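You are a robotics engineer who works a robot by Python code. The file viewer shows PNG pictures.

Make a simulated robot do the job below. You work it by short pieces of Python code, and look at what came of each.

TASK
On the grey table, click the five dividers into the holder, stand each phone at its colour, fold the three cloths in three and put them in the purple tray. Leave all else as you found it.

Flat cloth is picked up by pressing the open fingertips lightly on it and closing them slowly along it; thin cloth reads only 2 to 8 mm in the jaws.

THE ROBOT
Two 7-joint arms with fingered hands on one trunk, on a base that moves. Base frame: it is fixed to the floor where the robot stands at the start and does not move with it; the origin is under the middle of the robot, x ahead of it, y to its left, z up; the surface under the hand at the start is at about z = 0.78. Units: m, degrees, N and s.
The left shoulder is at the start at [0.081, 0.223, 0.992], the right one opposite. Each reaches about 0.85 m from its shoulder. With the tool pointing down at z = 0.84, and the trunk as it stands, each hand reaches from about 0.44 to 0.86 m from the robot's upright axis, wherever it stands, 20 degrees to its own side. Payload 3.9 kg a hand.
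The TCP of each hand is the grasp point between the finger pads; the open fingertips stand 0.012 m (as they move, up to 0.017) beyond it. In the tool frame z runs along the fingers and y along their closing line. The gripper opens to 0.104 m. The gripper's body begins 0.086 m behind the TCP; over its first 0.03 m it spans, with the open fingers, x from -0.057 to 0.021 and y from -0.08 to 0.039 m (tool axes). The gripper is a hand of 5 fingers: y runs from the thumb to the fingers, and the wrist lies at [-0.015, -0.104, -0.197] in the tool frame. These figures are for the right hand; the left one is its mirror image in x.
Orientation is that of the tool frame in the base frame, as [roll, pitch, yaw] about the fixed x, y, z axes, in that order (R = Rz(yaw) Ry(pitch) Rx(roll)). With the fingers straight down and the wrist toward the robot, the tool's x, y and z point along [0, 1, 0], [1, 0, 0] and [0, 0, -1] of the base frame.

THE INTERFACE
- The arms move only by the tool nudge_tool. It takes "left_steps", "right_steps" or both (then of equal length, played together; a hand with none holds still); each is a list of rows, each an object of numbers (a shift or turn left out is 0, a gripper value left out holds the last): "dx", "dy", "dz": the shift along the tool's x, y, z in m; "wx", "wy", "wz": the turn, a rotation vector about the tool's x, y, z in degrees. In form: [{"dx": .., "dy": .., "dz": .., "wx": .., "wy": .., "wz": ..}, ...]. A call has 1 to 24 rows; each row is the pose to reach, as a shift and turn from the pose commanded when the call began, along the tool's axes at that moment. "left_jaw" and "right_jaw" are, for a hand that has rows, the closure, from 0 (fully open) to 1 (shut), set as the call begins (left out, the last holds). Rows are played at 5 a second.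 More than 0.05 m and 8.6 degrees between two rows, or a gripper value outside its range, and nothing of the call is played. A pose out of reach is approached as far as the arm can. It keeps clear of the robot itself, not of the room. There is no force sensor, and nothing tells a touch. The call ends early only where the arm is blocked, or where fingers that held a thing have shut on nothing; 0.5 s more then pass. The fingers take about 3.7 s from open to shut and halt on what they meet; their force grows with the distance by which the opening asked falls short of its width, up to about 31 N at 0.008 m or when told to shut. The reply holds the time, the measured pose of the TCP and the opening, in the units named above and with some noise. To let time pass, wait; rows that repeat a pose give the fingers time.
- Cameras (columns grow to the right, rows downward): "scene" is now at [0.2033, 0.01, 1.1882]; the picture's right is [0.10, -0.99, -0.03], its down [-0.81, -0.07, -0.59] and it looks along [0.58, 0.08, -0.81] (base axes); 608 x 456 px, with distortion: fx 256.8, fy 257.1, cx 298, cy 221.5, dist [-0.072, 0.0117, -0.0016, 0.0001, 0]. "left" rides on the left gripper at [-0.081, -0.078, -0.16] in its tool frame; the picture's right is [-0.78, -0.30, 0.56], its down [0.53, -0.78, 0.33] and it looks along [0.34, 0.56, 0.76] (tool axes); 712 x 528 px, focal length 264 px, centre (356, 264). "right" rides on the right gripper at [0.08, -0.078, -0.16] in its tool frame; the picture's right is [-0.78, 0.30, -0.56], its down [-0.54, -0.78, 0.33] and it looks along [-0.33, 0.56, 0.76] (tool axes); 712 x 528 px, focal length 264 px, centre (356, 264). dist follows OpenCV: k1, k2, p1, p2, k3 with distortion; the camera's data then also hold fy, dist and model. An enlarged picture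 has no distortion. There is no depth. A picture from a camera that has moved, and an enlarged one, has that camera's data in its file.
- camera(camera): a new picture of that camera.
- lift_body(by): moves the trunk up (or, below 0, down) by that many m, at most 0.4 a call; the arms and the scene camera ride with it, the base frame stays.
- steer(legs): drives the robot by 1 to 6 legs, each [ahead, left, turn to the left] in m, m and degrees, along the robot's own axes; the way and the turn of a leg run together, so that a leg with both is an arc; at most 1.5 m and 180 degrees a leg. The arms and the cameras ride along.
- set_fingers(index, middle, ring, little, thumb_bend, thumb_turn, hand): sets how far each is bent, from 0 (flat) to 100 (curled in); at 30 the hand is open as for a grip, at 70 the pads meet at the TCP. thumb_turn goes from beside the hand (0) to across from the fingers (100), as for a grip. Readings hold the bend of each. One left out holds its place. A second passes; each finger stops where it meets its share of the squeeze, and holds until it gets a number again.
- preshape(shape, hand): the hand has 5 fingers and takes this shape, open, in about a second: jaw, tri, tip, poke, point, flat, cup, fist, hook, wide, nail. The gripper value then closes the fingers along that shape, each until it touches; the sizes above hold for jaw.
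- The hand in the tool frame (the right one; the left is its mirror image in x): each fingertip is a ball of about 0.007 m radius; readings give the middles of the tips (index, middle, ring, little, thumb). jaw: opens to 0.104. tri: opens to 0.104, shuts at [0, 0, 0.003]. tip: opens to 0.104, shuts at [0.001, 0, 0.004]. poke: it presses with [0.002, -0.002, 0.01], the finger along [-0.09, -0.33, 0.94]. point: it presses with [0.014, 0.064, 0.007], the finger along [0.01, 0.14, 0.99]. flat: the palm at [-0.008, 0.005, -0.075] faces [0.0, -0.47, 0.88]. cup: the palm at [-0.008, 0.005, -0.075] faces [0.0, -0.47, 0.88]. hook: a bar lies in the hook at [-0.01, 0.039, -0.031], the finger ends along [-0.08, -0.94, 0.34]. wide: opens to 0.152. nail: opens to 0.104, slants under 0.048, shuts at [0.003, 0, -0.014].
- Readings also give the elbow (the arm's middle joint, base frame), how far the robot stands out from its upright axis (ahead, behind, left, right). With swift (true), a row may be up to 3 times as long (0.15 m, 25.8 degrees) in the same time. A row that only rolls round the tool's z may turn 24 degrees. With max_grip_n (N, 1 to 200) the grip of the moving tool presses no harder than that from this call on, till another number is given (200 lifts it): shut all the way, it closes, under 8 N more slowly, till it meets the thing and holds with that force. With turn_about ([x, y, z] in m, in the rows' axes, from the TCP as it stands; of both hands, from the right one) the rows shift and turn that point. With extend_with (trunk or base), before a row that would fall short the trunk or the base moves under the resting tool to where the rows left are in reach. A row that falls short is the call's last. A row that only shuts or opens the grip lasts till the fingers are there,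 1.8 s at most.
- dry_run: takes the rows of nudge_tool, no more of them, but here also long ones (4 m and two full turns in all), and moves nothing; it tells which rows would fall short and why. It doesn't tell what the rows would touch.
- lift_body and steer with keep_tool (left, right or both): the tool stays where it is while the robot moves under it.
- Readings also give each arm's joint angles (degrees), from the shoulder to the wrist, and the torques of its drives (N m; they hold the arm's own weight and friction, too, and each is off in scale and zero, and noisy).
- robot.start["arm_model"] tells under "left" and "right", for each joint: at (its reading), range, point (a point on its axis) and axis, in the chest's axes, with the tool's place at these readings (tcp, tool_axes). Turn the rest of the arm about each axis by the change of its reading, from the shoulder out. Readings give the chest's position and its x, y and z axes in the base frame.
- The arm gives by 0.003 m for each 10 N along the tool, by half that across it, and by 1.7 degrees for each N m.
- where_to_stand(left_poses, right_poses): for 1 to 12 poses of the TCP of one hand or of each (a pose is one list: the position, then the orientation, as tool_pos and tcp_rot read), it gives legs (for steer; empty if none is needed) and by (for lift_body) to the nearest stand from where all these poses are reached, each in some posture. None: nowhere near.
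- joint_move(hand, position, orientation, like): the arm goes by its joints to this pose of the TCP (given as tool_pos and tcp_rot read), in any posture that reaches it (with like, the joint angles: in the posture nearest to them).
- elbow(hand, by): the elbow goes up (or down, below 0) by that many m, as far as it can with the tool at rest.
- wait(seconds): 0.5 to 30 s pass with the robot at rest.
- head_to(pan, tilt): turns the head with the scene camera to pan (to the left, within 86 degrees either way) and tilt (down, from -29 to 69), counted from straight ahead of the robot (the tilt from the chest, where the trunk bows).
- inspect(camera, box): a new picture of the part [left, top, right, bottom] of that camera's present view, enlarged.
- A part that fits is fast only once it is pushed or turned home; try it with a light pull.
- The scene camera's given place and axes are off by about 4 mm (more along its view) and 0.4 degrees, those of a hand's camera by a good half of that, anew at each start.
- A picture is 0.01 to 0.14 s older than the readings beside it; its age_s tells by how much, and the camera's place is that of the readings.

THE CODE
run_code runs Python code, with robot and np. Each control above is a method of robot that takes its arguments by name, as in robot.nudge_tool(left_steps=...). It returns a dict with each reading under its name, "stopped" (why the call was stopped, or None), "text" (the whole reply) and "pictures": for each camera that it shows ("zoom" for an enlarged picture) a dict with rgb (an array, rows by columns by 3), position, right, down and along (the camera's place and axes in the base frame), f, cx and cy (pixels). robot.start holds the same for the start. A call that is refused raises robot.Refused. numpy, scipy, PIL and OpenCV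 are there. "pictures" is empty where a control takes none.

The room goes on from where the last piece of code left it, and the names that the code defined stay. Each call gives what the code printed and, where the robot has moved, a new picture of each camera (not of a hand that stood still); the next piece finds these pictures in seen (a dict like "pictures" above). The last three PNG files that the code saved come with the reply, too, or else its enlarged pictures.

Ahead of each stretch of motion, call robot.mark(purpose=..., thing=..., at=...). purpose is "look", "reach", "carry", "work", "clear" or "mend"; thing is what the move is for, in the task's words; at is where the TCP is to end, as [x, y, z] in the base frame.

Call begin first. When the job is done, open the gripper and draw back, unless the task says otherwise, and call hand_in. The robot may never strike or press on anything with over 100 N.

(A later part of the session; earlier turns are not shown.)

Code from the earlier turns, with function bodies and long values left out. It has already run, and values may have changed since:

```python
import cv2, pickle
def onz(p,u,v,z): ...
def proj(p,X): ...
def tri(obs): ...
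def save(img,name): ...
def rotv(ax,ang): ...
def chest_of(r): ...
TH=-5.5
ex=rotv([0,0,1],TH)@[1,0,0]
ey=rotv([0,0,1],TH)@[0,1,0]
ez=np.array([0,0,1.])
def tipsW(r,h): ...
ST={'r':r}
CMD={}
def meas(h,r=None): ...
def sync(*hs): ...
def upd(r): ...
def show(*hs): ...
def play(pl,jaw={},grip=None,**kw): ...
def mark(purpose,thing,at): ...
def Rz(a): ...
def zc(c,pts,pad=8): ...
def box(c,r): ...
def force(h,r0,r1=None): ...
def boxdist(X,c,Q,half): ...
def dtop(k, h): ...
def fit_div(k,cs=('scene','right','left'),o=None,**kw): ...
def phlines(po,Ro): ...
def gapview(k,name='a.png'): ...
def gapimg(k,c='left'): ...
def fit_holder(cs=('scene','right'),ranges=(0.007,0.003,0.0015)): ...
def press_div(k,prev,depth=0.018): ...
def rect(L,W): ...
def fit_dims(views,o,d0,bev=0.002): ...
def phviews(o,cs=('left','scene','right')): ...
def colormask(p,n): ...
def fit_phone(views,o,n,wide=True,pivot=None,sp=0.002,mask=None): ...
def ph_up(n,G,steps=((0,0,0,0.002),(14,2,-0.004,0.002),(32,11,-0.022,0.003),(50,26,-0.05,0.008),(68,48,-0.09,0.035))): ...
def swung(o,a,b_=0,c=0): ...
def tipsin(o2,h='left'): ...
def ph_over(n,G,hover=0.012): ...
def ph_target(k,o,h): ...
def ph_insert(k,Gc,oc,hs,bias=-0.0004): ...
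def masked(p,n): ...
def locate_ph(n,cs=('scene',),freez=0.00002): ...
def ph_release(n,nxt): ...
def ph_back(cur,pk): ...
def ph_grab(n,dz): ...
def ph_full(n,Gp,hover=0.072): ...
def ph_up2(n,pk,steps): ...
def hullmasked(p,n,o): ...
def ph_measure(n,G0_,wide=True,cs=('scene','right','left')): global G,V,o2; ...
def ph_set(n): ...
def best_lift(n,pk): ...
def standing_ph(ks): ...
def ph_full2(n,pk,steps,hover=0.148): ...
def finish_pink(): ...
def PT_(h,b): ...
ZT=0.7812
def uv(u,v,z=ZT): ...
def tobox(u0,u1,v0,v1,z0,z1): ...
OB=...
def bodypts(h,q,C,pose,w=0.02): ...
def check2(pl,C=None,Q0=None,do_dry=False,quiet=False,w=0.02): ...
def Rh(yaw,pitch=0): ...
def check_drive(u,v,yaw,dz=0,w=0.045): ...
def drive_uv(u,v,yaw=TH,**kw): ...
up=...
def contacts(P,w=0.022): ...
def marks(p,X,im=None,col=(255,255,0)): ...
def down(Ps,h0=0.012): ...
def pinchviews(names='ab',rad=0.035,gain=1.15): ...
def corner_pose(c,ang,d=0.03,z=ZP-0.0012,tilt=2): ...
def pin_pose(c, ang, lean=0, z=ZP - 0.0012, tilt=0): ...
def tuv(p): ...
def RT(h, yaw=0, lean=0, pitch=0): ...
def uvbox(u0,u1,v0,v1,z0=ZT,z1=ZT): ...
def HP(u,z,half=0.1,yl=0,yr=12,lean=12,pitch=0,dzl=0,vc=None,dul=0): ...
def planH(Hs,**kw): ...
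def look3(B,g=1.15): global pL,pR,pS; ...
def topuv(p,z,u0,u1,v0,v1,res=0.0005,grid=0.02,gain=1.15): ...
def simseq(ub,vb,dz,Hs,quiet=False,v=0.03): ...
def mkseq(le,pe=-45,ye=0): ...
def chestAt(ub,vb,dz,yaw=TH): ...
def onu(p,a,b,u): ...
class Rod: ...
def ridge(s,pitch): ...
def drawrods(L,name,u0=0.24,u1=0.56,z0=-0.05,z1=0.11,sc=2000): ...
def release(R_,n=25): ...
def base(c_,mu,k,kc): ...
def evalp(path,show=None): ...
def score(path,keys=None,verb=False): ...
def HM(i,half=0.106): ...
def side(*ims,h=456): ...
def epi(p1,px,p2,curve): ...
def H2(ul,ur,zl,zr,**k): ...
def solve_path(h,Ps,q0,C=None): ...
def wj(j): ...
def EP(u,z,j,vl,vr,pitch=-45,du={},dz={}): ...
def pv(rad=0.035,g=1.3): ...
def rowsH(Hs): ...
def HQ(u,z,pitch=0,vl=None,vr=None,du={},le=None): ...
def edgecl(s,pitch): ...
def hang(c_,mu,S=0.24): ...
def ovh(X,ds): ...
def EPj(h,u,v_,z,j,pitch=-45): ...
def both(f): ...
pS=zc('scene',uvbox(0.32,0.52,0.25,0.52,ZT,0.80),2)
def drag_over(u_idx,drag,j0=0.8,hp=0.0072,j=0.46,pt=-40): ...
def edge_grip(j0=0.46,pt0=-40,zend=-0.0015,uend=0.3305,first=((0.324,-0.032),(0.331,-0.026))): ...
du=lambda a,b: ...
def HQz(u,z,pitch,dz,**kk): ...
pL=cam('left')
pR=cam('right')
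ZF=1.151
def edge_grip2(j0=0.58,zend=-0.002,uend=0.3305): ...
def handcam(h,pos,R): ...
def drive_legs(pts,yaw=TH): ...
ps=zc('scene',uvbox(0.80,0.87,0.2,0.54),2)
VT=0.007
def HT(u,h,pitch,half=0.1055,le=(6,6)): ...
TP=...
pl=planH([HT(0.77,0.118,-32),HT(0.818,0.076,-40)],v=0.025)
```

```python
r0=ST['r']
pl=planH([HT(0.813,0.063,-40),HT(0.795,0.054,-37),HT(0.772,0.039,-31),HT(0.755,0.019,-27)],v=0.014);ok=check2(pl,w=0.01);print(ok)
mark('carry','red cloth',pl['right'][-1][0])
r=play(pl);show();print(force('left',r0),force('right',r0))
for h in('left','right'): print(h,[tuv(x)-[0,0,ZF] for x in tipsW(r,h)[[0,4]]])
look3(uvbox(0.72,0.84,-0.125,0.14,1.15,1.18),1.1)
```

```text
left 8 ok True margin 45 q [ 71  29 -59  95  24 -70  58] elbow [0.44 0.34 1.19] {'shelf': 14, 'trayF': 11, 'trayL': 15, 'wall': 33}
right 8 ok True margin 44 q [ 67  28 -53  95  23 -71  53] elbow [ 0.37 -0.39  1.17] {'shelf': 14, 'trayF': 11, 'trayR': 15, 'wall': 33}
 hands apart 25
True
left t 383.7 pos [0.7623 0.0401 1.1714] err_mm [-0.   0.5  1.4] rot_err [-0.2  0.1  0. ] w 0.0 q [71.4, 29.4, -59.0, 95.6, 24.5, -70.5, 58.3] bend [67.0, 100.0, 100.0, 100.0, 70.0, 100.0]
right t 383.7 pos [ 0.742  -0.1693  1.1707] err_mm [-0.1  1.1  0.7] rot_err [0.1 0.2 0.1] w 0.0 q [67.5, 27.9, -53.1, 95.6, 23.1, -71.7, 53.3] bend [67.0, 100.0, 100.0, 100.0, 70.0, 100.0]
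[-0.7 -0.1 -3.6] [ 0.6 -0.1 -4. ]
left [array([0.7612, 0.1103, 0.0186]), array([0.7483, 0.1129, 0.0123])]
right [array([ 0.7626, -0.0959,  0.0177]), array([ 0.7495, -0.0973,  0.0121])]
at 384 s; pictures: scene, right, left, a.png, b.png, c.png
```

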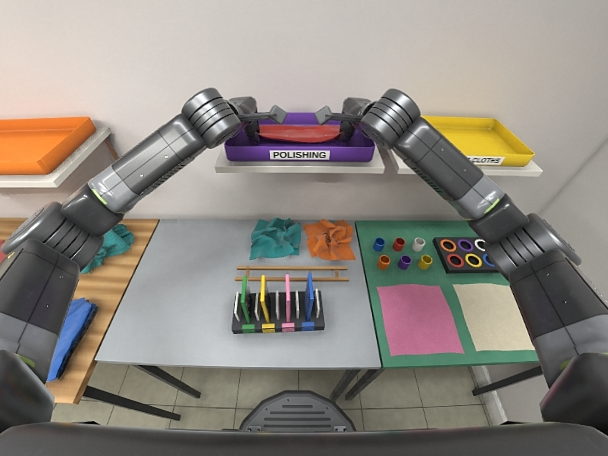

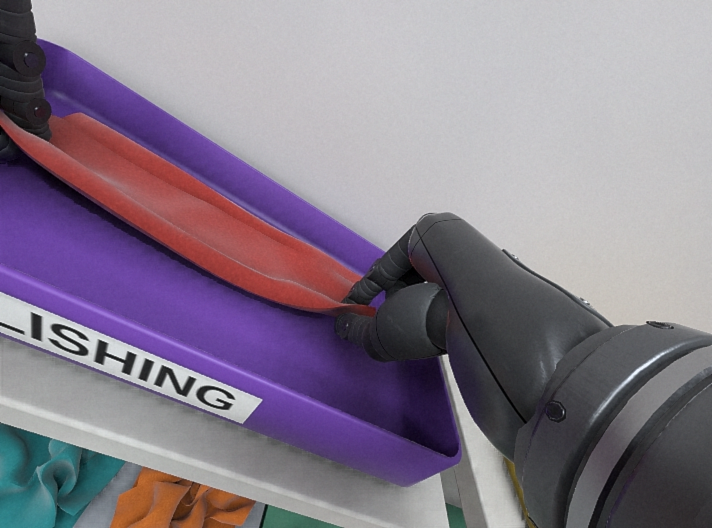

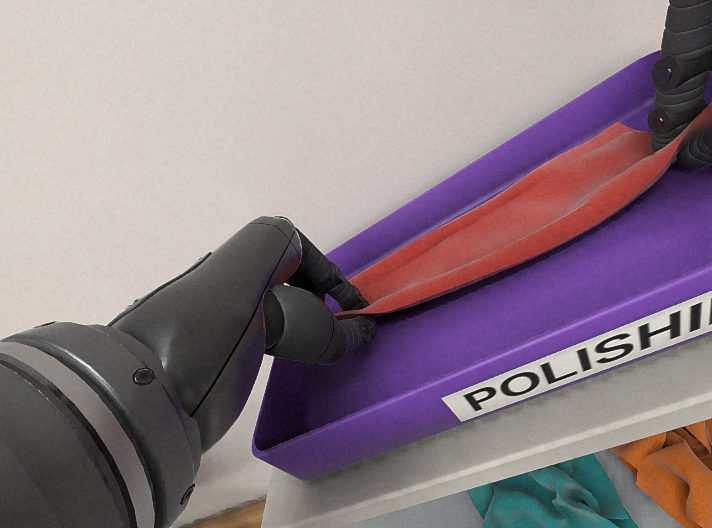

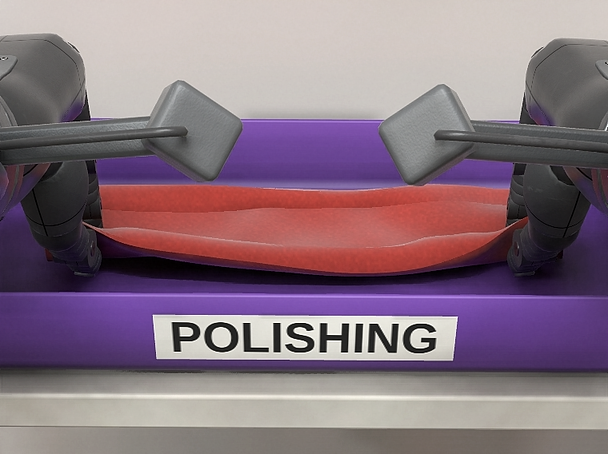

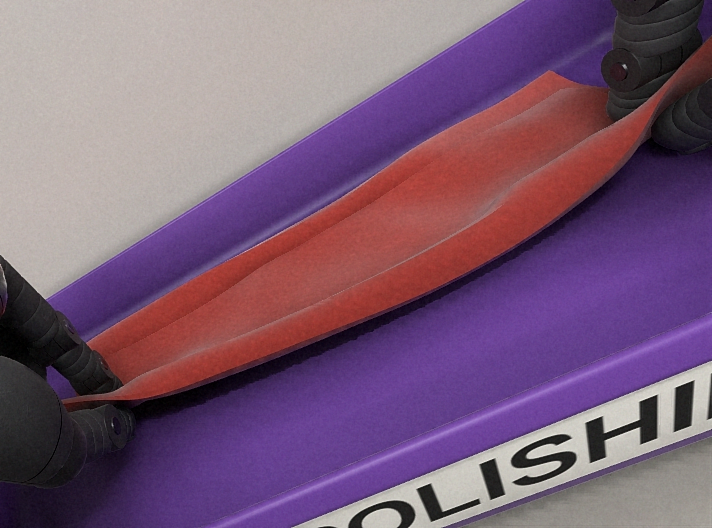

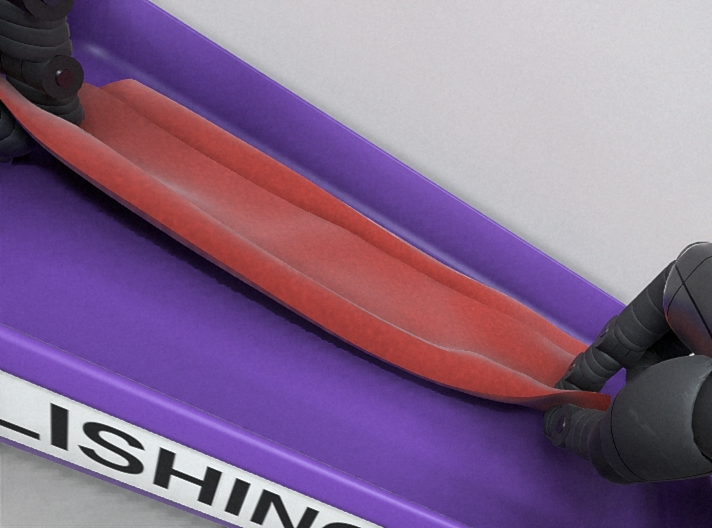

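```python
pl=rowsH([HT(0.755,0.022,-27),HT(0.754,0.025,-27),HT(0.751,0.0265,-27),HT(0.746,0.027,-26),HT(0.741,0.030,-24)])
old=dict(CMD);CMD.update({h:pl[h][-1] for h in pl});p2=planH([HT(0.735,0.065,-18),HT(0.68,0.085,-12,half=0.115),HT(0.615,0.07,-8,half=0.125)],v=0.028);CMD.update(old)
for h in pl: pl[h]+=p2[h]
ok=check2(pl,do_dry=True,w=0.02);print(ok)
mark('clear','red cloth',pl['right'][-1][0])
r=play(pl,jaw={'left':0.78,'right':0.78});show()
pS=zc('scene',uvbox(0.68,0.85,-0.16,0.175,1.15,1.19),2);save(pS['rgb'],'a.png')
pS=zc('scene',uvbox(0.63,0.85,-0.2,0.19,ZT,ZT+0.02),2);save(pS['rgb'],'b.png')
```

```text
left 13 ok True margin 22 q [ 89  40 -64 112  58 -92  66] elbow [0.43 0.39 1.28] {'shelf': 12, 'trayF': 3, 'trayL': 18}
right 13 ok True margin 21 q [ 86  40 -61 112  57 -93  64] elbow [ 0.35 -0.44  1.27] {'shelf': 12, 'trayF': 3, 'trayR': 18}
 hands apart 25
dry 13 rows: every row is in reach
left fingertips at the last pose, as now bent (base frame): [[0.63, 0.07, 1.218], [0.616, 0.088, 1.278], [0.615, 0.106, 1.283], [0.614, 0.118, 1.285], [0.615, 0.073, 1.216]]
right fingertips at the last pose, as now bent (base frame): [[0.608, -0.175, 1.217], [0.589, -0.189, 1.278], [0.584, -0.206, 1.281], [0.582, -0.218, 1.285], [0.594, -0.175, 1.216]]
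False
left t 386.8 pos [0.6247 0.0729 1.2205] err_mm [-0.1  0.5 -0.5] rot_err [-0.2 -0.2  0.3] w 0.0253 q [78.6, 34.5, -50.8, 112.8, 50.9, -100.4, 61.0] bend [60.0, 93.0, 95.0, 96.0, 60.0, 100.0]
right t 386.8 pos [ 0.6003 -0.1759  1.2205] err_mm [-0.6  0.5 -0.5] rot_err [-0.   0.  -0.2] w 0.0235 q [74.5, 32.5, -45.0, 112.8, 48.2, -103.6, 57.1] bend [60.0, 93.0, 95.0, 96.0, 61.0, 100.0]
at 387 s; pictures: scene, right, left, a.png, b.png
```

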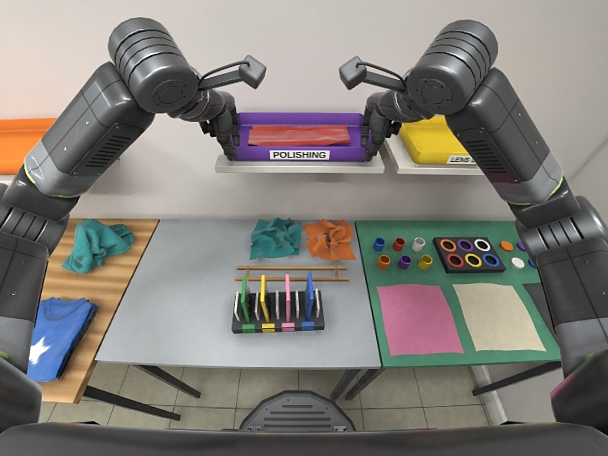

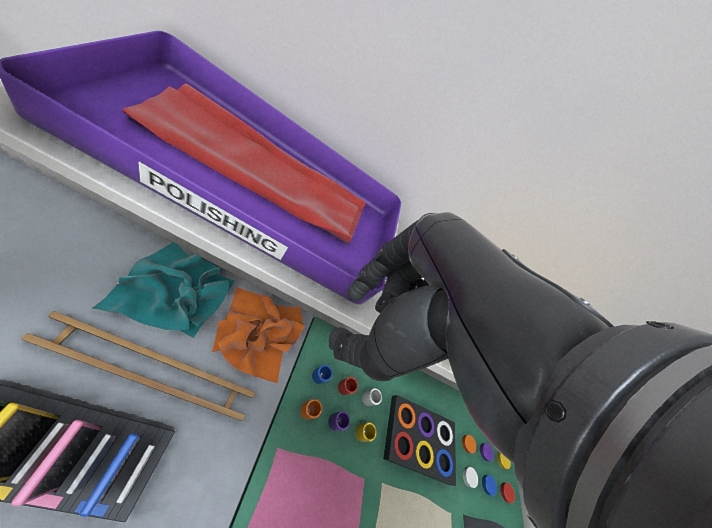

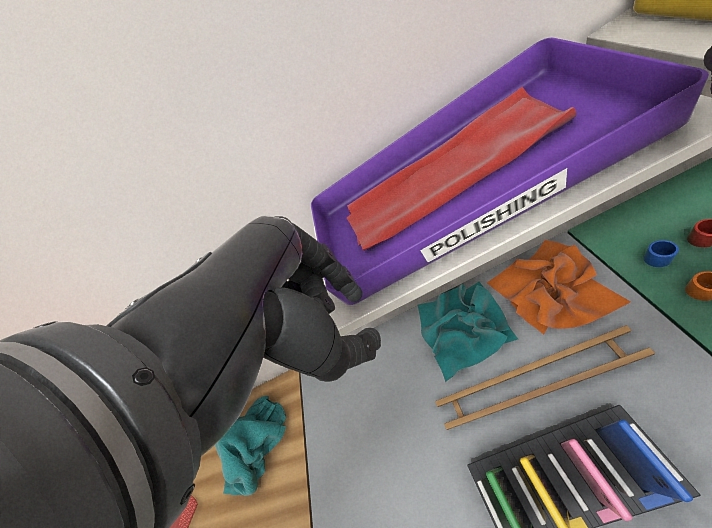

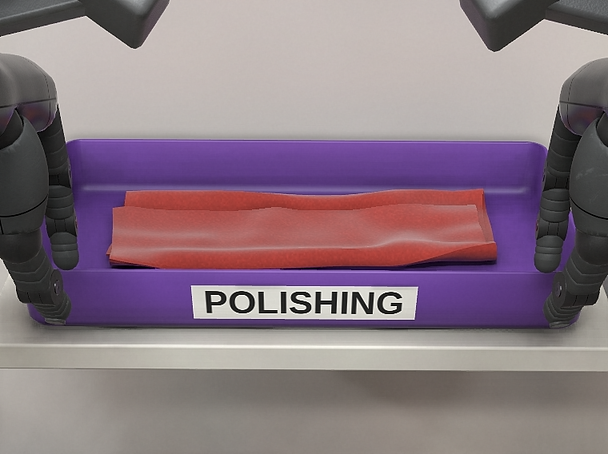

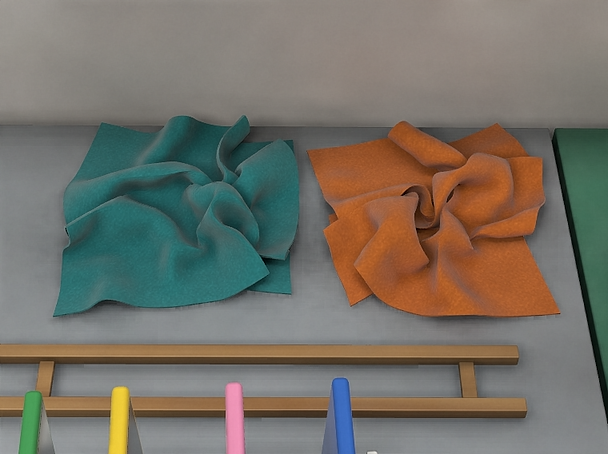

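```python
B=uvbox(0.65,0.85,-0.02,0.18,ZT,ZT+0.02)
look3(B,1.35)
T0=(pS,pL,pR)
```

```text
at 387 s; pictures: a.png, b.png, c.png
```

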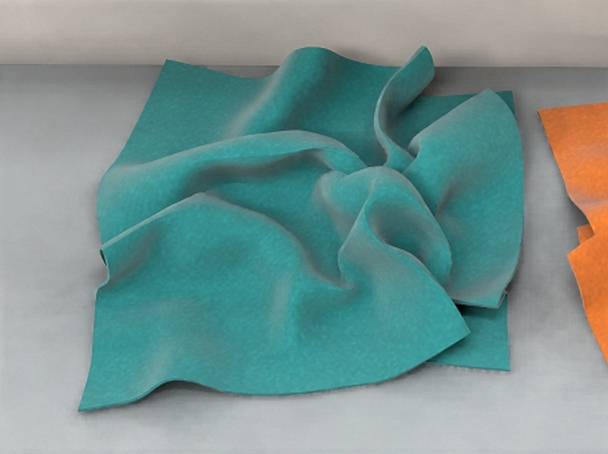

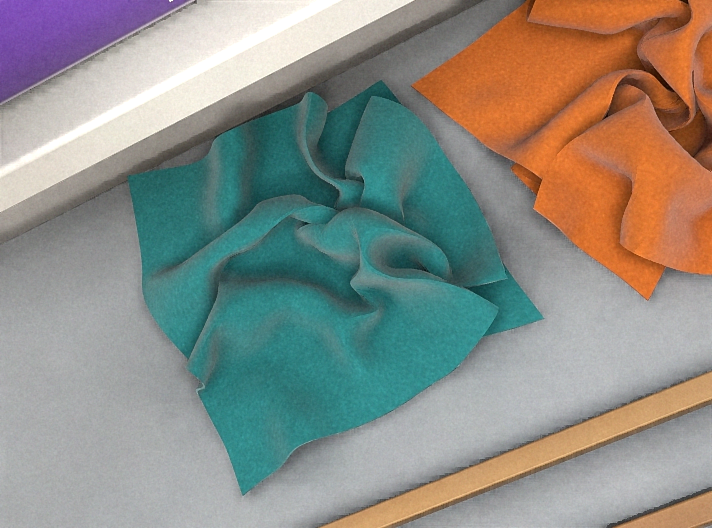

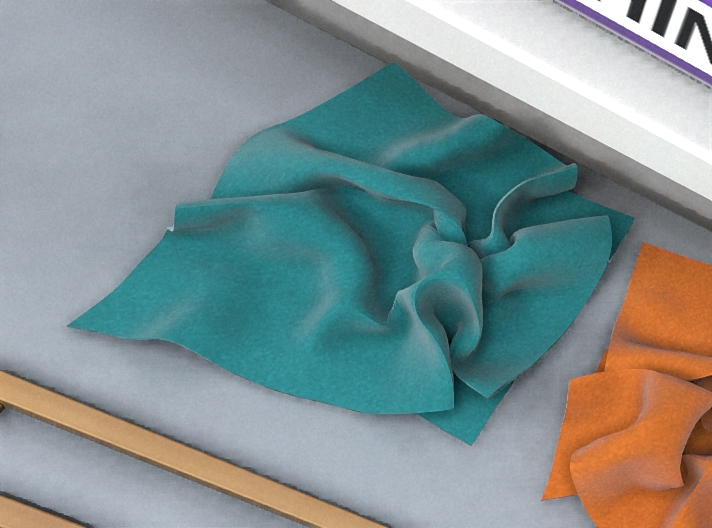

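```python
pts=dict(NL=[(pS,80,411),(pL,243,495),(pR,67,325)],Lbase=[(pS,95,292),(pL,199,392),(pR,167,231)],Lcrest=[(pS,102,248),(pL,190,362),(pR,176,204)],Lcrest2=[(pS,205,193),(pL,218,277),(pR,325,190)],
 NR=[(pS,510,371),(pL,542,319),(pR,472,445)],Rfold=[(pS,498,307),(pL,499,280),(pR,492,395)],Rfar=[(pS,490,90),(pL,371,97),(pR,608,216)],FR=[(pS,512,92),(pL,381,80),(pR,634,218)],FL=[(pS,167,60),(pL,130,176),(pR,392,63)],tip=[(pS,470,333),(pL,498,308),(pR,452,409)],Rin=[(pS,447,297),(pL,450,283),(pR,455,372)])
TP3={}
for n,o in pts.items():
    X,e=tri(o);TP3[n]=tuv(X);print(n,tuv(X)-[0,0,ZT],e)
c=uv(*TP3['Rfold']);save(side(*[np.clip(zc(k,box(c,0.03),2)['rgb']*1.5,0,255) for k in('scene','right')]),'a.png')
c=uv(*TP3['Lcrest']);save(side(*[np.clip(zc(k,box(c,0.03),2)['rgb']*1.5,0,255) for k in('scene','left')]),'b.png')
save(topuv(pL,ZT+0.005,0.65,0.85,-0.02,0.18,0.00033,gain=1.4),'c.png')
```

```text
NL [0.6577 0.169  0.0046] [0.0001, 0.0003, 0.0004]
Lbase [0.7086 0.1675 0.0114] [0.0013, 0.0007, 0.0006]
Lcrest [0.7144 0.1629 0.0336] [0.0012, 0.0026, 0.0015]
Lcrest2 [0.7578 0.1305 0.0134] [0.0008, 0.0012, 0.0009]
NR [0.6793 0.0055 0.0002] [0.0002, 0.0005, 0.0004]
Rfold [0.7003 0.011  0.0122] [0.0012, 0.0024, 0.0013]
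Rfar [0.8102 0.0141 0.019 ] [0.0006, 0.0008, 0.0002]
FR [0.8251 0.0038 0.002 ] [0.0002, 0.0001, 0.0001]
FL [0.841  0.1538 0.0049] [0.0009, 0.0008, 0.0001]
tip [0.6867 0.0208 0.0151] [0.0002, 0.0001, 0.0003]
Rin [0.7056 0.031  0.0121] [0.001, 0.0021, 0.0022]
at 387 s; pictures: a.png, b.png, c.png
```

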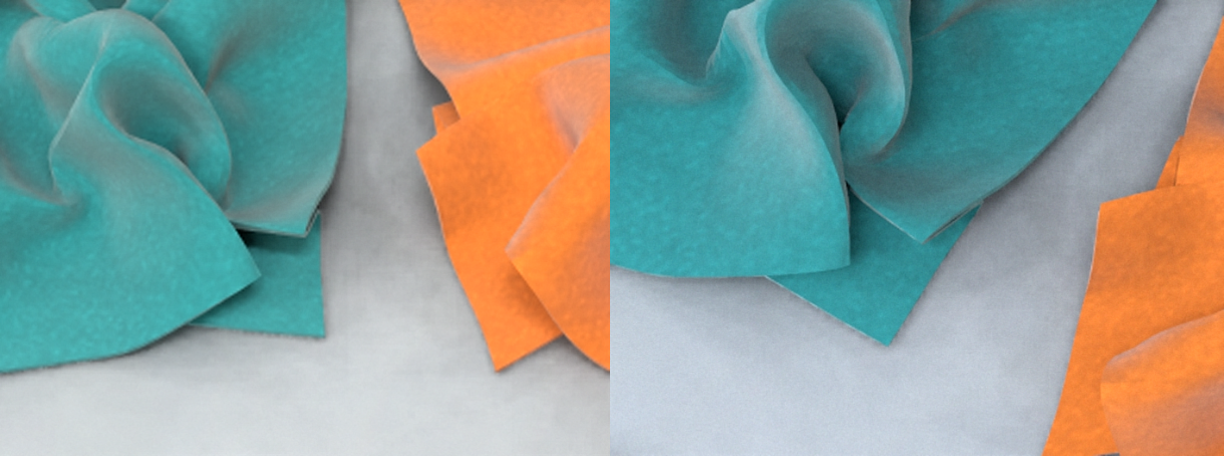

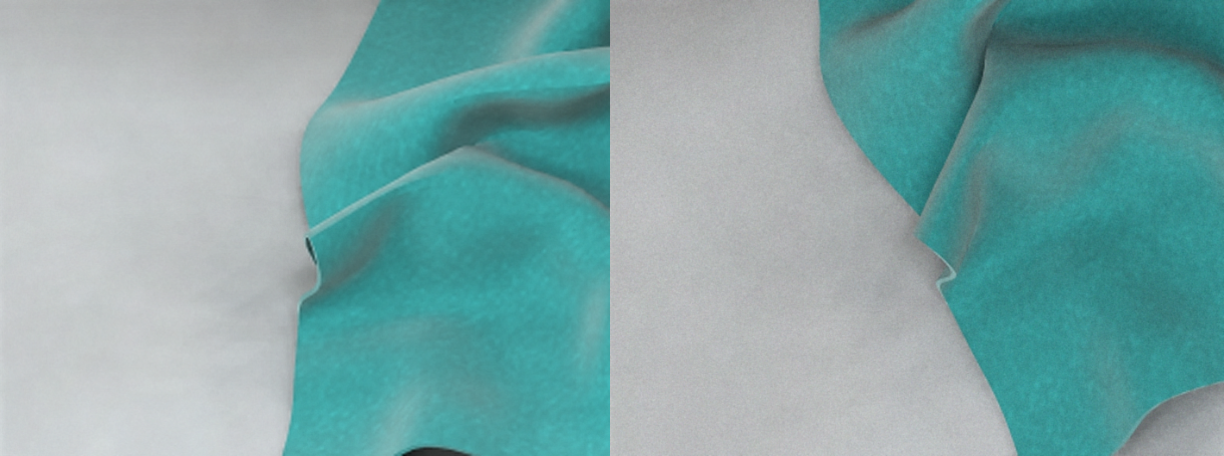

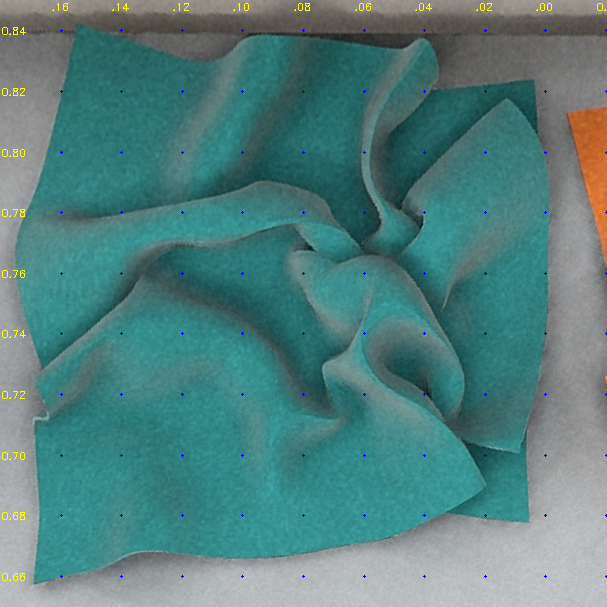

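```python
OB['shelf']=(OB['shelf'][0]-0.008*ex,*OB['shelf'][1:])
print('X1',tuv(onz(zc('right',box(uv(*TP3['Rfold']),0.03),2),(985-610)*528/456,200*528/456,ZT+0.004)))
def PP(h,u_,v_,hh,yaw,lean,pitch=0):
    # centre between the tips at (u,v,h); yaw>0 inward; lean about the closing line
    s=1 if h=='left' else -1;y=Rz(TH-s*yaw)@[1,0,0];R=rotv(y,-s*lean)@Rz(TH-s*yaw)@np.array([[0,1,0],[1,0,0],[0,0,-1.]]);R=rotv(np.cross(ez,y),pitch)@R
    return uv(u_,v_,ZT+hh)-R@[0,0,0.0035],R
GT={'left':PP('left',0.7225,0.1555,0.014,-22,20),'right':PP('right',0.7205,0.017,0.0085,4,18,2)}
W1={'left':(uv(0.572,0.145,1.12),RT('left',-5,14,-8)),'right':(uv(0.572,-0.04,1.12),RT('right',3,14,-8))}
pl=planH([HT(0.585,0.045,-8,half=0.12),W1],v=0.035);print(check2(pl,do_dry=True))
r=ST['r'];C=chest_of(r);C2=(C[0]-[0,0,0.13],C[1]);old=dict(CMD);Q0=dict(check2.q)
CMD.update({h:up(W1[h],-0.13) for h in W1})
print({k:round(min((boxdist(bodypts(h,Q0[h],C,W1[h])[:,:3]-[0,0,d],*b_)-bodypts(h,Q0[h],C,W1[h])[:,3]).min() for h in W1 for d in(0,0.04,0.08,0.13))*1e3) for k,b_ in OB.items() if k in('shelf','phones','shelf2')})
p2=planH([both(lambda h:(GT[h][0]-0.08*ex+0.085*ez,GT[h][1])),both(lambda h:up(GT[h],0.036)),GT],v=0.03);print(check2(p2,C=C2,Q0=Q0));CMD.update(old)
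```

```text
X1 [0.7155 0.0059 0.7852]
left 6 ok True margin 17 q [ 69  49 -61 127  47 -84  78] elbow [0.39 0.43 1.2 ] {'shelf': 37}
right 6 ok True margin 13 q [ 69  35 -63 123  41 -87  76] elbow [ 0.35 -0.42  1.18] {'shelf': 38}
 hands apart 48
dry 6 rows: every row is in reach
left fingertips at the last pose, as now bent (base frame): [[0.602, 0.089, 1.118], [0.574, 0.109, 1.163], [0.571, 0.128, 1.166], [0.569, 0.14, 1.169], [0.563, 0.089, 1.115]]
right fingertips at the last pose, as now bent (base frame): [[0.585, -0.094, 1.119], [0.554, -0.114, 1.162], [0.55, -0.131, 1.166], [0.548, -0.144, 1.169], [0.546, -0.093, 1.114]]
True
{'phones': 59, 'shelf': 36, 'shelf2': 107}
left 11 ok True margin 19 q [ 57  33 -68  83  31 -60  83] elbow [0.4  0.36 0.99] {}
right 11 ok True margin 23 q [ 61  14 -70  66  44 -53  55] elbow [ 0.38 -0.31  0.99] {'phones': 36}
 hands apart 14
True
at 387 s; pictures: scene, 1143_zoom.png
```

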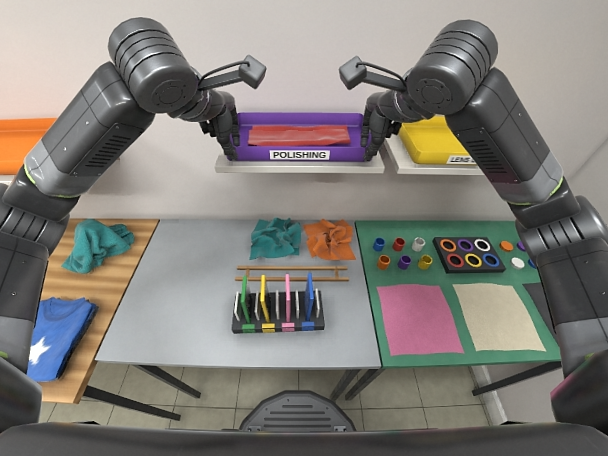

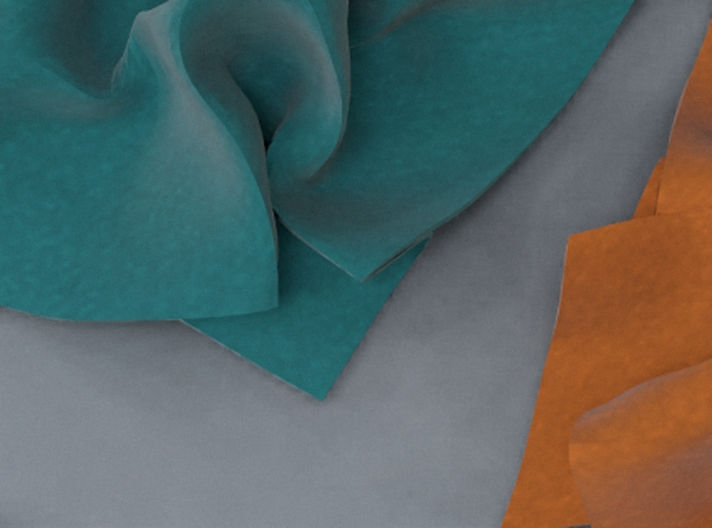

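```python
mark('reach','teal cloth',GT['right'][0])
r=play(pl,jaw={'left':0.74,'right':0.78})
r=upd(robot.lift_body(by=-0.13));sync();print(r['stopped'],r['chest position'])
p2=planH([both(lambda h:(GT[h][0]-0.08*ex+0.085*ez,GT[h][1])),both(lambda h:up(GT[h],0.038))],v=0.03);ok=check2(p2,do_dry=True)
if ok:
    r=play(p2);show()
    for h in('left','right'): print(h,[tuv(x)-[0,0,ZT] for x in tipsW(r,h)[[0,4]]])
    for h,o,f in(('left','right','a'),('right','left','b')):
        c=GT[h][0]+[0,0,0.012];save(side(*[np.clip(zc(k,box(c,0.03),2)['rgb']*1.5,0,255) for k in(h,o)]),f+'.png')
```

```text
None [0.1065, 0.0015, 1.1422]
left 10 ok True margin 15 q [ 52  30 -49  91  27 -72  73] elbow [0.4  0.35 0.96] {}
right 10 ok True margin 13 q [ 57  12 -51  76  34 -67  48] elbow [ 0.38 -0.3   0.96] {'phones': 35}
 hands apart 14
dry 10 rows: every row is in reach
left fingertips at the last pose, as now bent (base frame): [[0.754, 0.091, 0.831], [0.724, 0.108, 0.877], [0.715, 0.125, 0.878], [0.711, 0.137, 0.881], [0.713, 0.079, 0.832]]
right fingertips at the last pose, as now bent (base frame): [[0.739, -0.054, 0.826], [0.717, -0.078, 0.872], [0.714, -0.095, 0.875], [0.712, -0.109, 0.878], [0.7, -0.053, 0.828]]
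left t 393.9 pos [0.7341 0.0873 0.8347] err_mm [ 0.4  0.6 -1.8] rot_err [0.  0.2 0. ] w 0.0277 q [46.7, 26.1, -40.7, 91.9, 22.5, -75.5, 67.2] bend [59.0, 93.0, 95.0, 96.0, 59.0, 100.0]
right t 393.9 pos [ 0.7208 -0.0546  0.8302] err_mm [ 1.9 -1.4 -0.8] rot_err [ 0.1 -0.3 -0. ] w 0.0234 q [52.1, 8.5, -42.2, 76.9, 28.6, -70.7, 42.7] bend [60.0, 93.0, 95.0, 96.0, 61.0, 100.0]
left [array([0.7412, 0.1637, 0.0494]), array([0.7023, 0.1478, 0.0503])]
right [array([0.7417, 0.0172, 0.0455]), array([0.7027, 0.0148, 0.0465])]
at 394 s; pictures: scene, right, left, a.png, b.png
```

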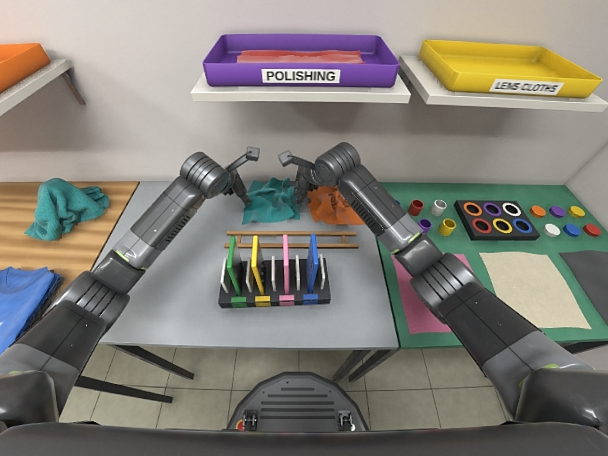

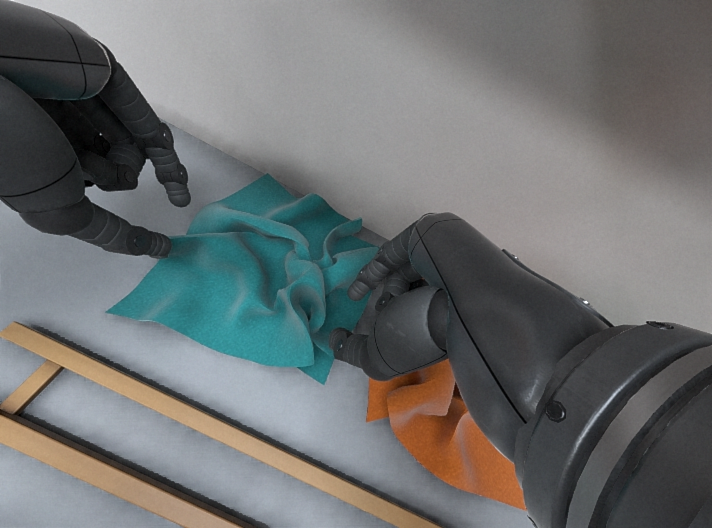

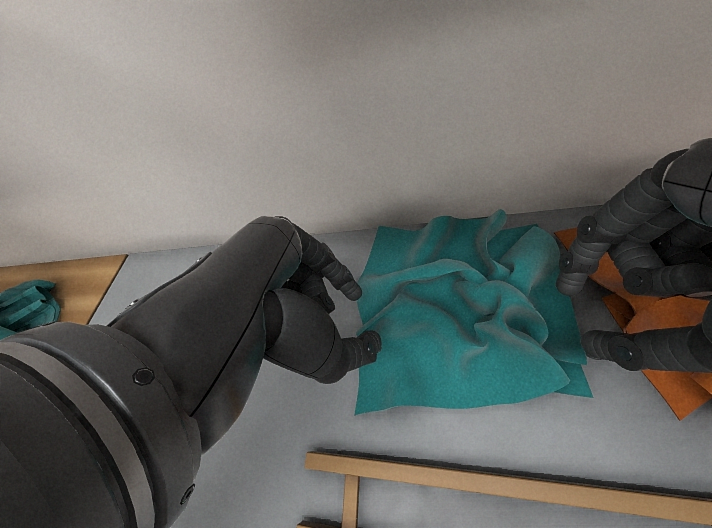

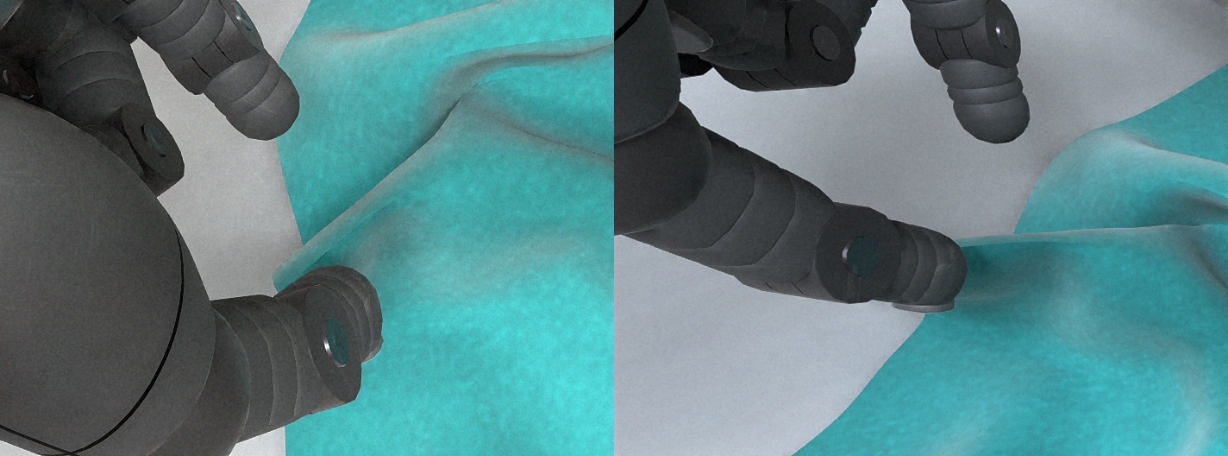

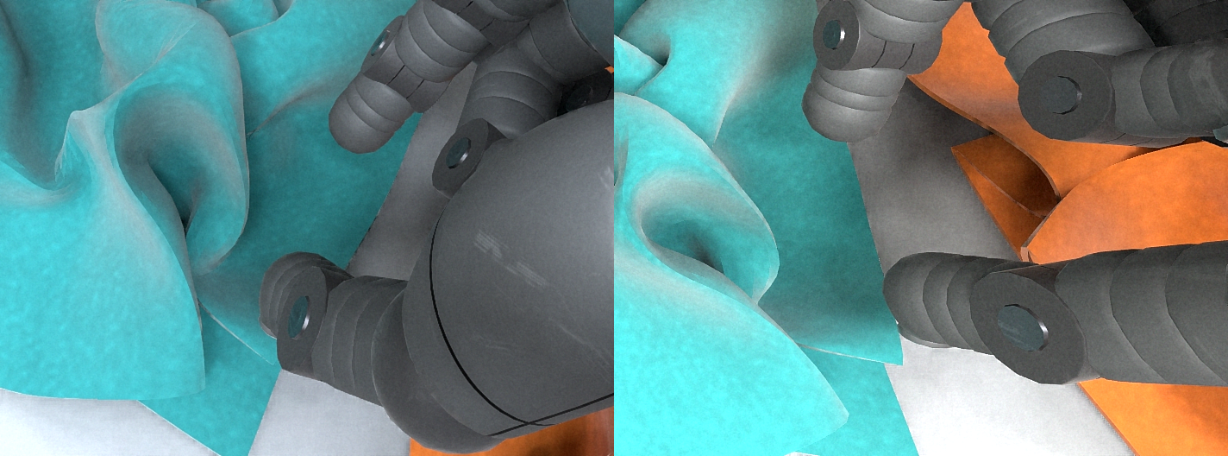

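```python
def overlay(k,c,rad,pts,g=1.5):
    p=zc(k,box(c,rad),2);im=np.ascontiguousarray(np.clip(p['rgb']*g,0,255).astype(np.uint8))
    for X,col in pts: cv2.circle(im,tuple(int(a) for a in proj(p,X)[0]),5,col,2)
    return im
def tipsP(P,j): return [P[0]+P[1]@[0,s*wj(j),0.0035] for s in(1,-1)]
for h,f,j in(('left','a',0.74),('right','b',0.78)):
    pts=[(x-[0,0,0.006],(255,0,0)) for x in tipsP(GT[h],j)]+[(tipsP(GT[h],1)[0]*0.5+tipsP(GT[h],1)[1]*0.5,(255,255,0))]
    save(side(*[overlay(k,GT[h][0],0.028,pts) for k in('left','right','scene')],h=380),f+'.png')
```

```text
at 394 s; pictures: a.png, b.png
```

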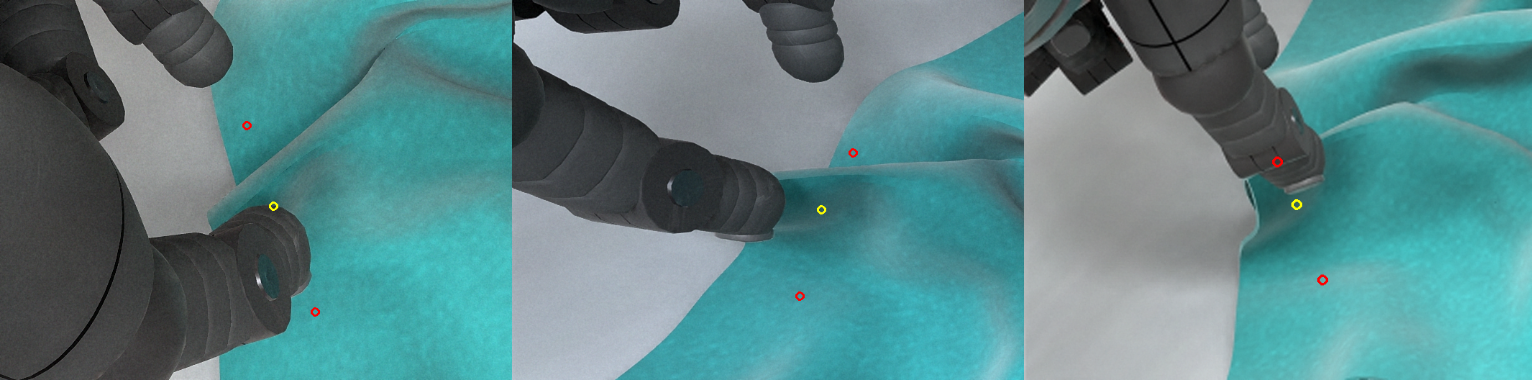

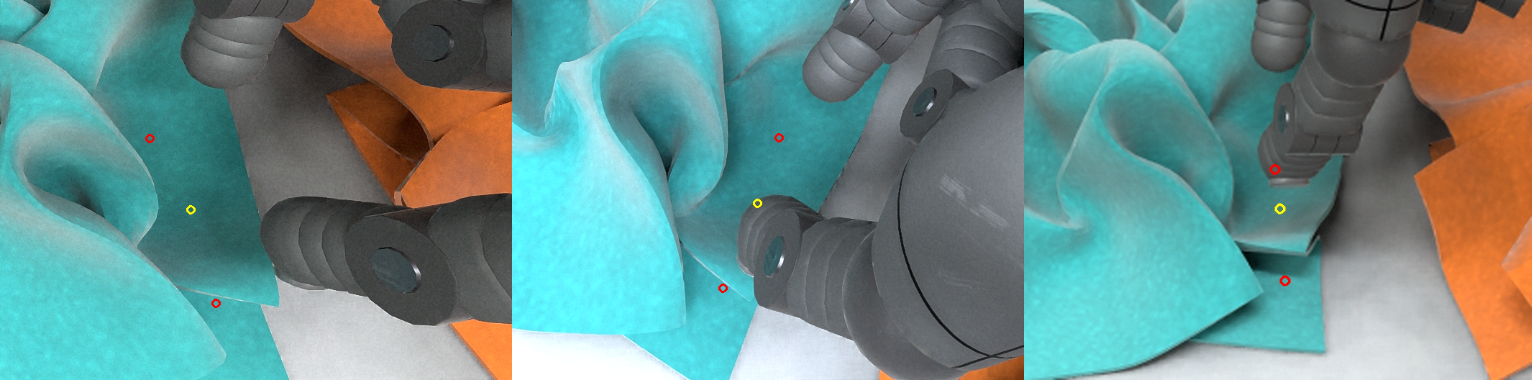

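```python
r0=ST['r']
GT={'left':PP('left',0.7225,0.156,0.015,-22,20),'right':PP('right',0.7262,0.0155,0.0078,3,18,3.5)}
pl=rowsH([both(lambda h:up(GT[h],d)) for d in(0.03,0.019,0.010,0.004,0.001,0)]);ok=check2(pl);print(ok)
mark('reach','teal cloth',GT['right'][0])
r=play(pl,jaw={'left':0.74,'right':0.72});show();print(force('left',r0),force('right',r0))
for h in('left','right'): print(h,[tuv(x)-[0,0,ZT] for x in tipsW(r,h)[[0,4]]])
def pv2(g=1.5,rad=0.028):
    for h,o,f in(('left','right','a'),('right','left','b')):
        c=meas(h)[0];save(side(*[np.clip(zc(k,box(c,rad),2)['rgb']*g,0,255) for k in(h,o,'scene')],h=380),f+'.png')
pv2()
```

```text
left 6 ok True margin 41 q [ 44  26 -42  88  20 -70  67] elbow [0.38 0.33 0.92] {}
right 6 ok True margin 30 q [ 51   7 -43  70  28 -66  42] elbow [ 0.37 -0.27  0.93] {}
 hands apart 13
True
left t 395.7 pos [0.7337 0.088  0.7979] err_mm [-0.1  0.8 -1.6] rot_err [0.  0.2 0. ] w 0.0277 q [43.7, 25.5, -41.4, 88.8, 20.2, -70.5, 67.3] bend [59.0, 93.0, 95.0, 96.0, 59.0, 100.0]
right t 395.7 pos [ 0.7267 -0.0565  0.7937] err_mm [ 2.2 -1.2  1.4] rot_err [ 0.2 -0.5 -0. ] w 0.0282 q [50.7, 7.2, -42.4, 70.9, 27.9, -66.1, 41.7] bend [59.0, 93.0, 95.0, 96.0, 59.0, 100.0]
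[-0.5 -0.9 -0. ] [-0.1  0.8 -3.3]
left [array([0.7408, 0.1643, 0.0126]), array([0.7019, 0.1484, 0.0135])]
right [array([0.7499, 0.016 , 0.0076]), array([0.7056, 0.0136, 0.0107])]
at 396 s; pictures: scene, right, left, a.png, b.png
```

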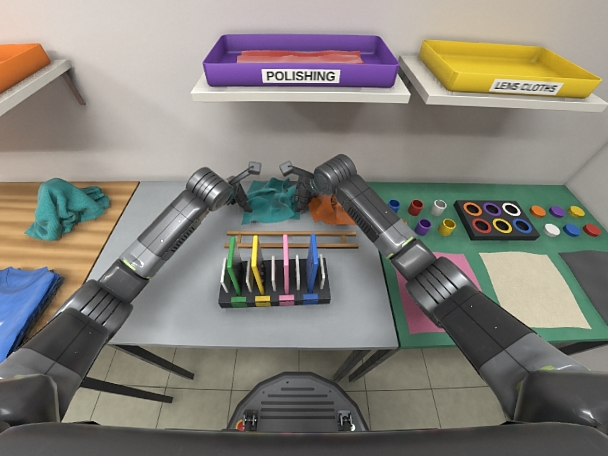

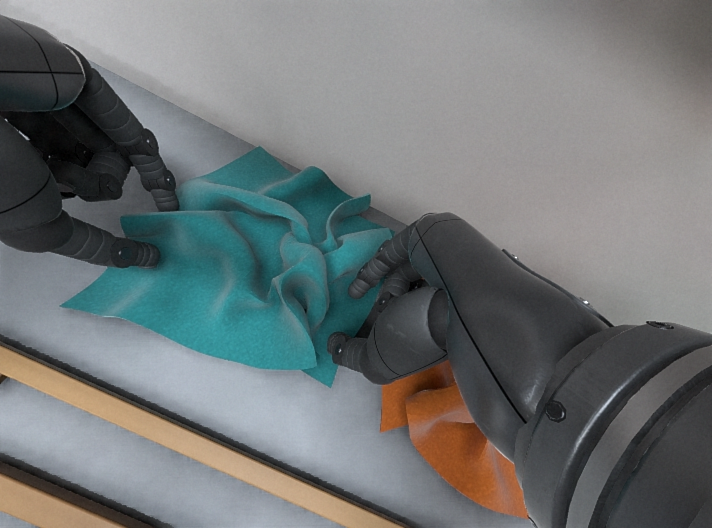

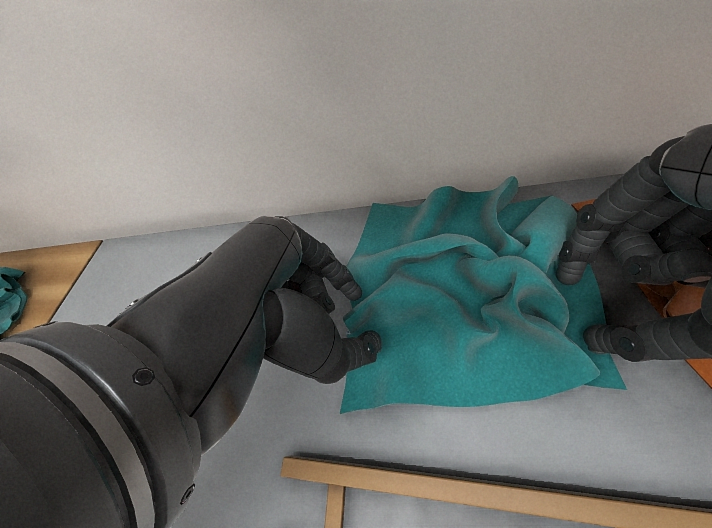

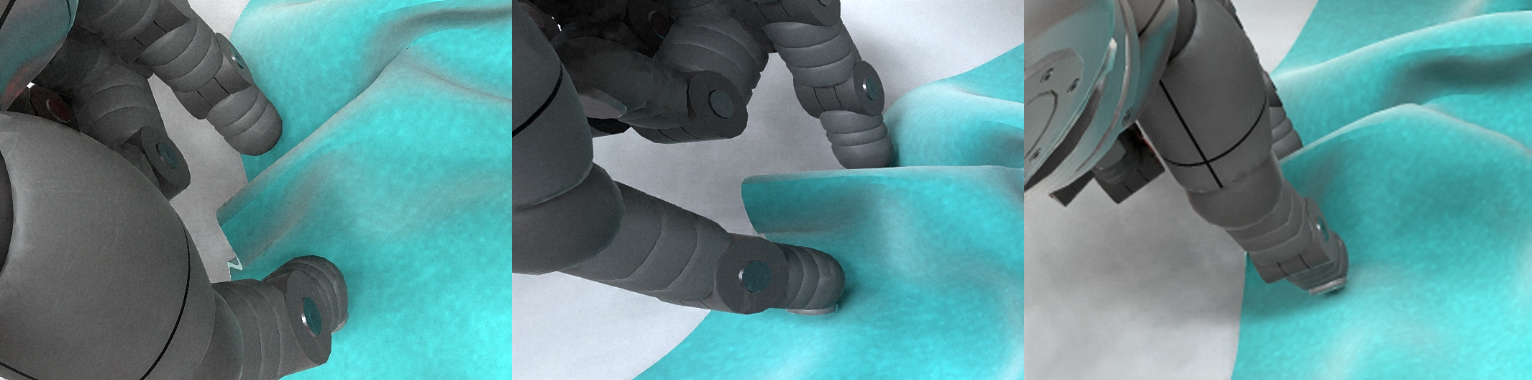

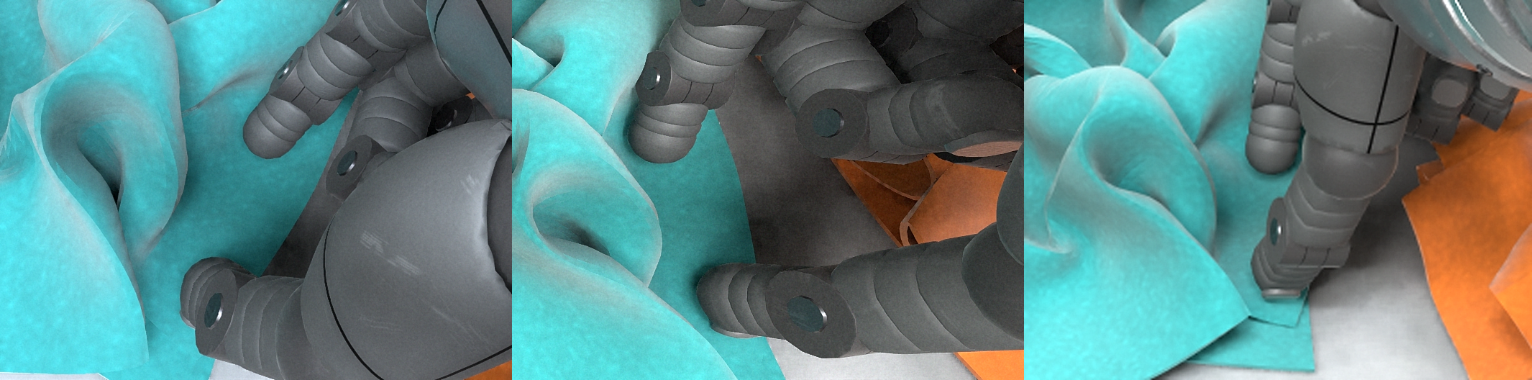

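```python
GT['left']=(GT['left'][0]-0.0015*ey+[0,0,0.001],GT['left'][1])
pl={'left':[GT['left']]*3,'right':[up(GT['right'],d) for d in(-0.0003,-0.0007,-0.001)]}
r=play(pl,jaw={'left':0.87,'right':0.87},grip=6);show();print(force('left',r0),force('right',r0))
for h in('left','right'): print(h,[tuv(x)-[0,0,ZT] for x in tipsW(r,h)[[0,4]]])
pv2()
```

```text
left t 396.8 pos [0.7342 0.0863 0.7989] err_mm [ 0.6  0.6 -1.6] rot_err [0.  0.2 0. ] w 0.0147 q [43.9, 25.3, -41.4, 88.7, 20.2, -70.6, 67.3] bend [68.0, 94.0, 96.0, 97.0, 63.0, 100.0]
right t 396.8 pos [ 0.7267 -0.0564  0.7918] err_mm [ 2.2 -1.1  0.5] rot_err [ 0.2 -0.3  0. ] w 0.0134 q [50.7, 7.1, -42.5, 70.5, 28.0, -66.0, 41.5] bend [71.0, 96.0, 98.0, 99.0, 65.0, 100.0]
[ 0.5 -0.3 -0.2] [ 1.3  1.2 -3.4]
left [array([0.7321, 0.1577, 0.0156]), array([0.7109, 0.1511, 0.0153])]
right [array([0.7361, 0.0167, 0.0088]), array([0.72  , 0.0136, 0.0109])]
at 397 s; pictures: scene, right, left, a.png, b.png
```

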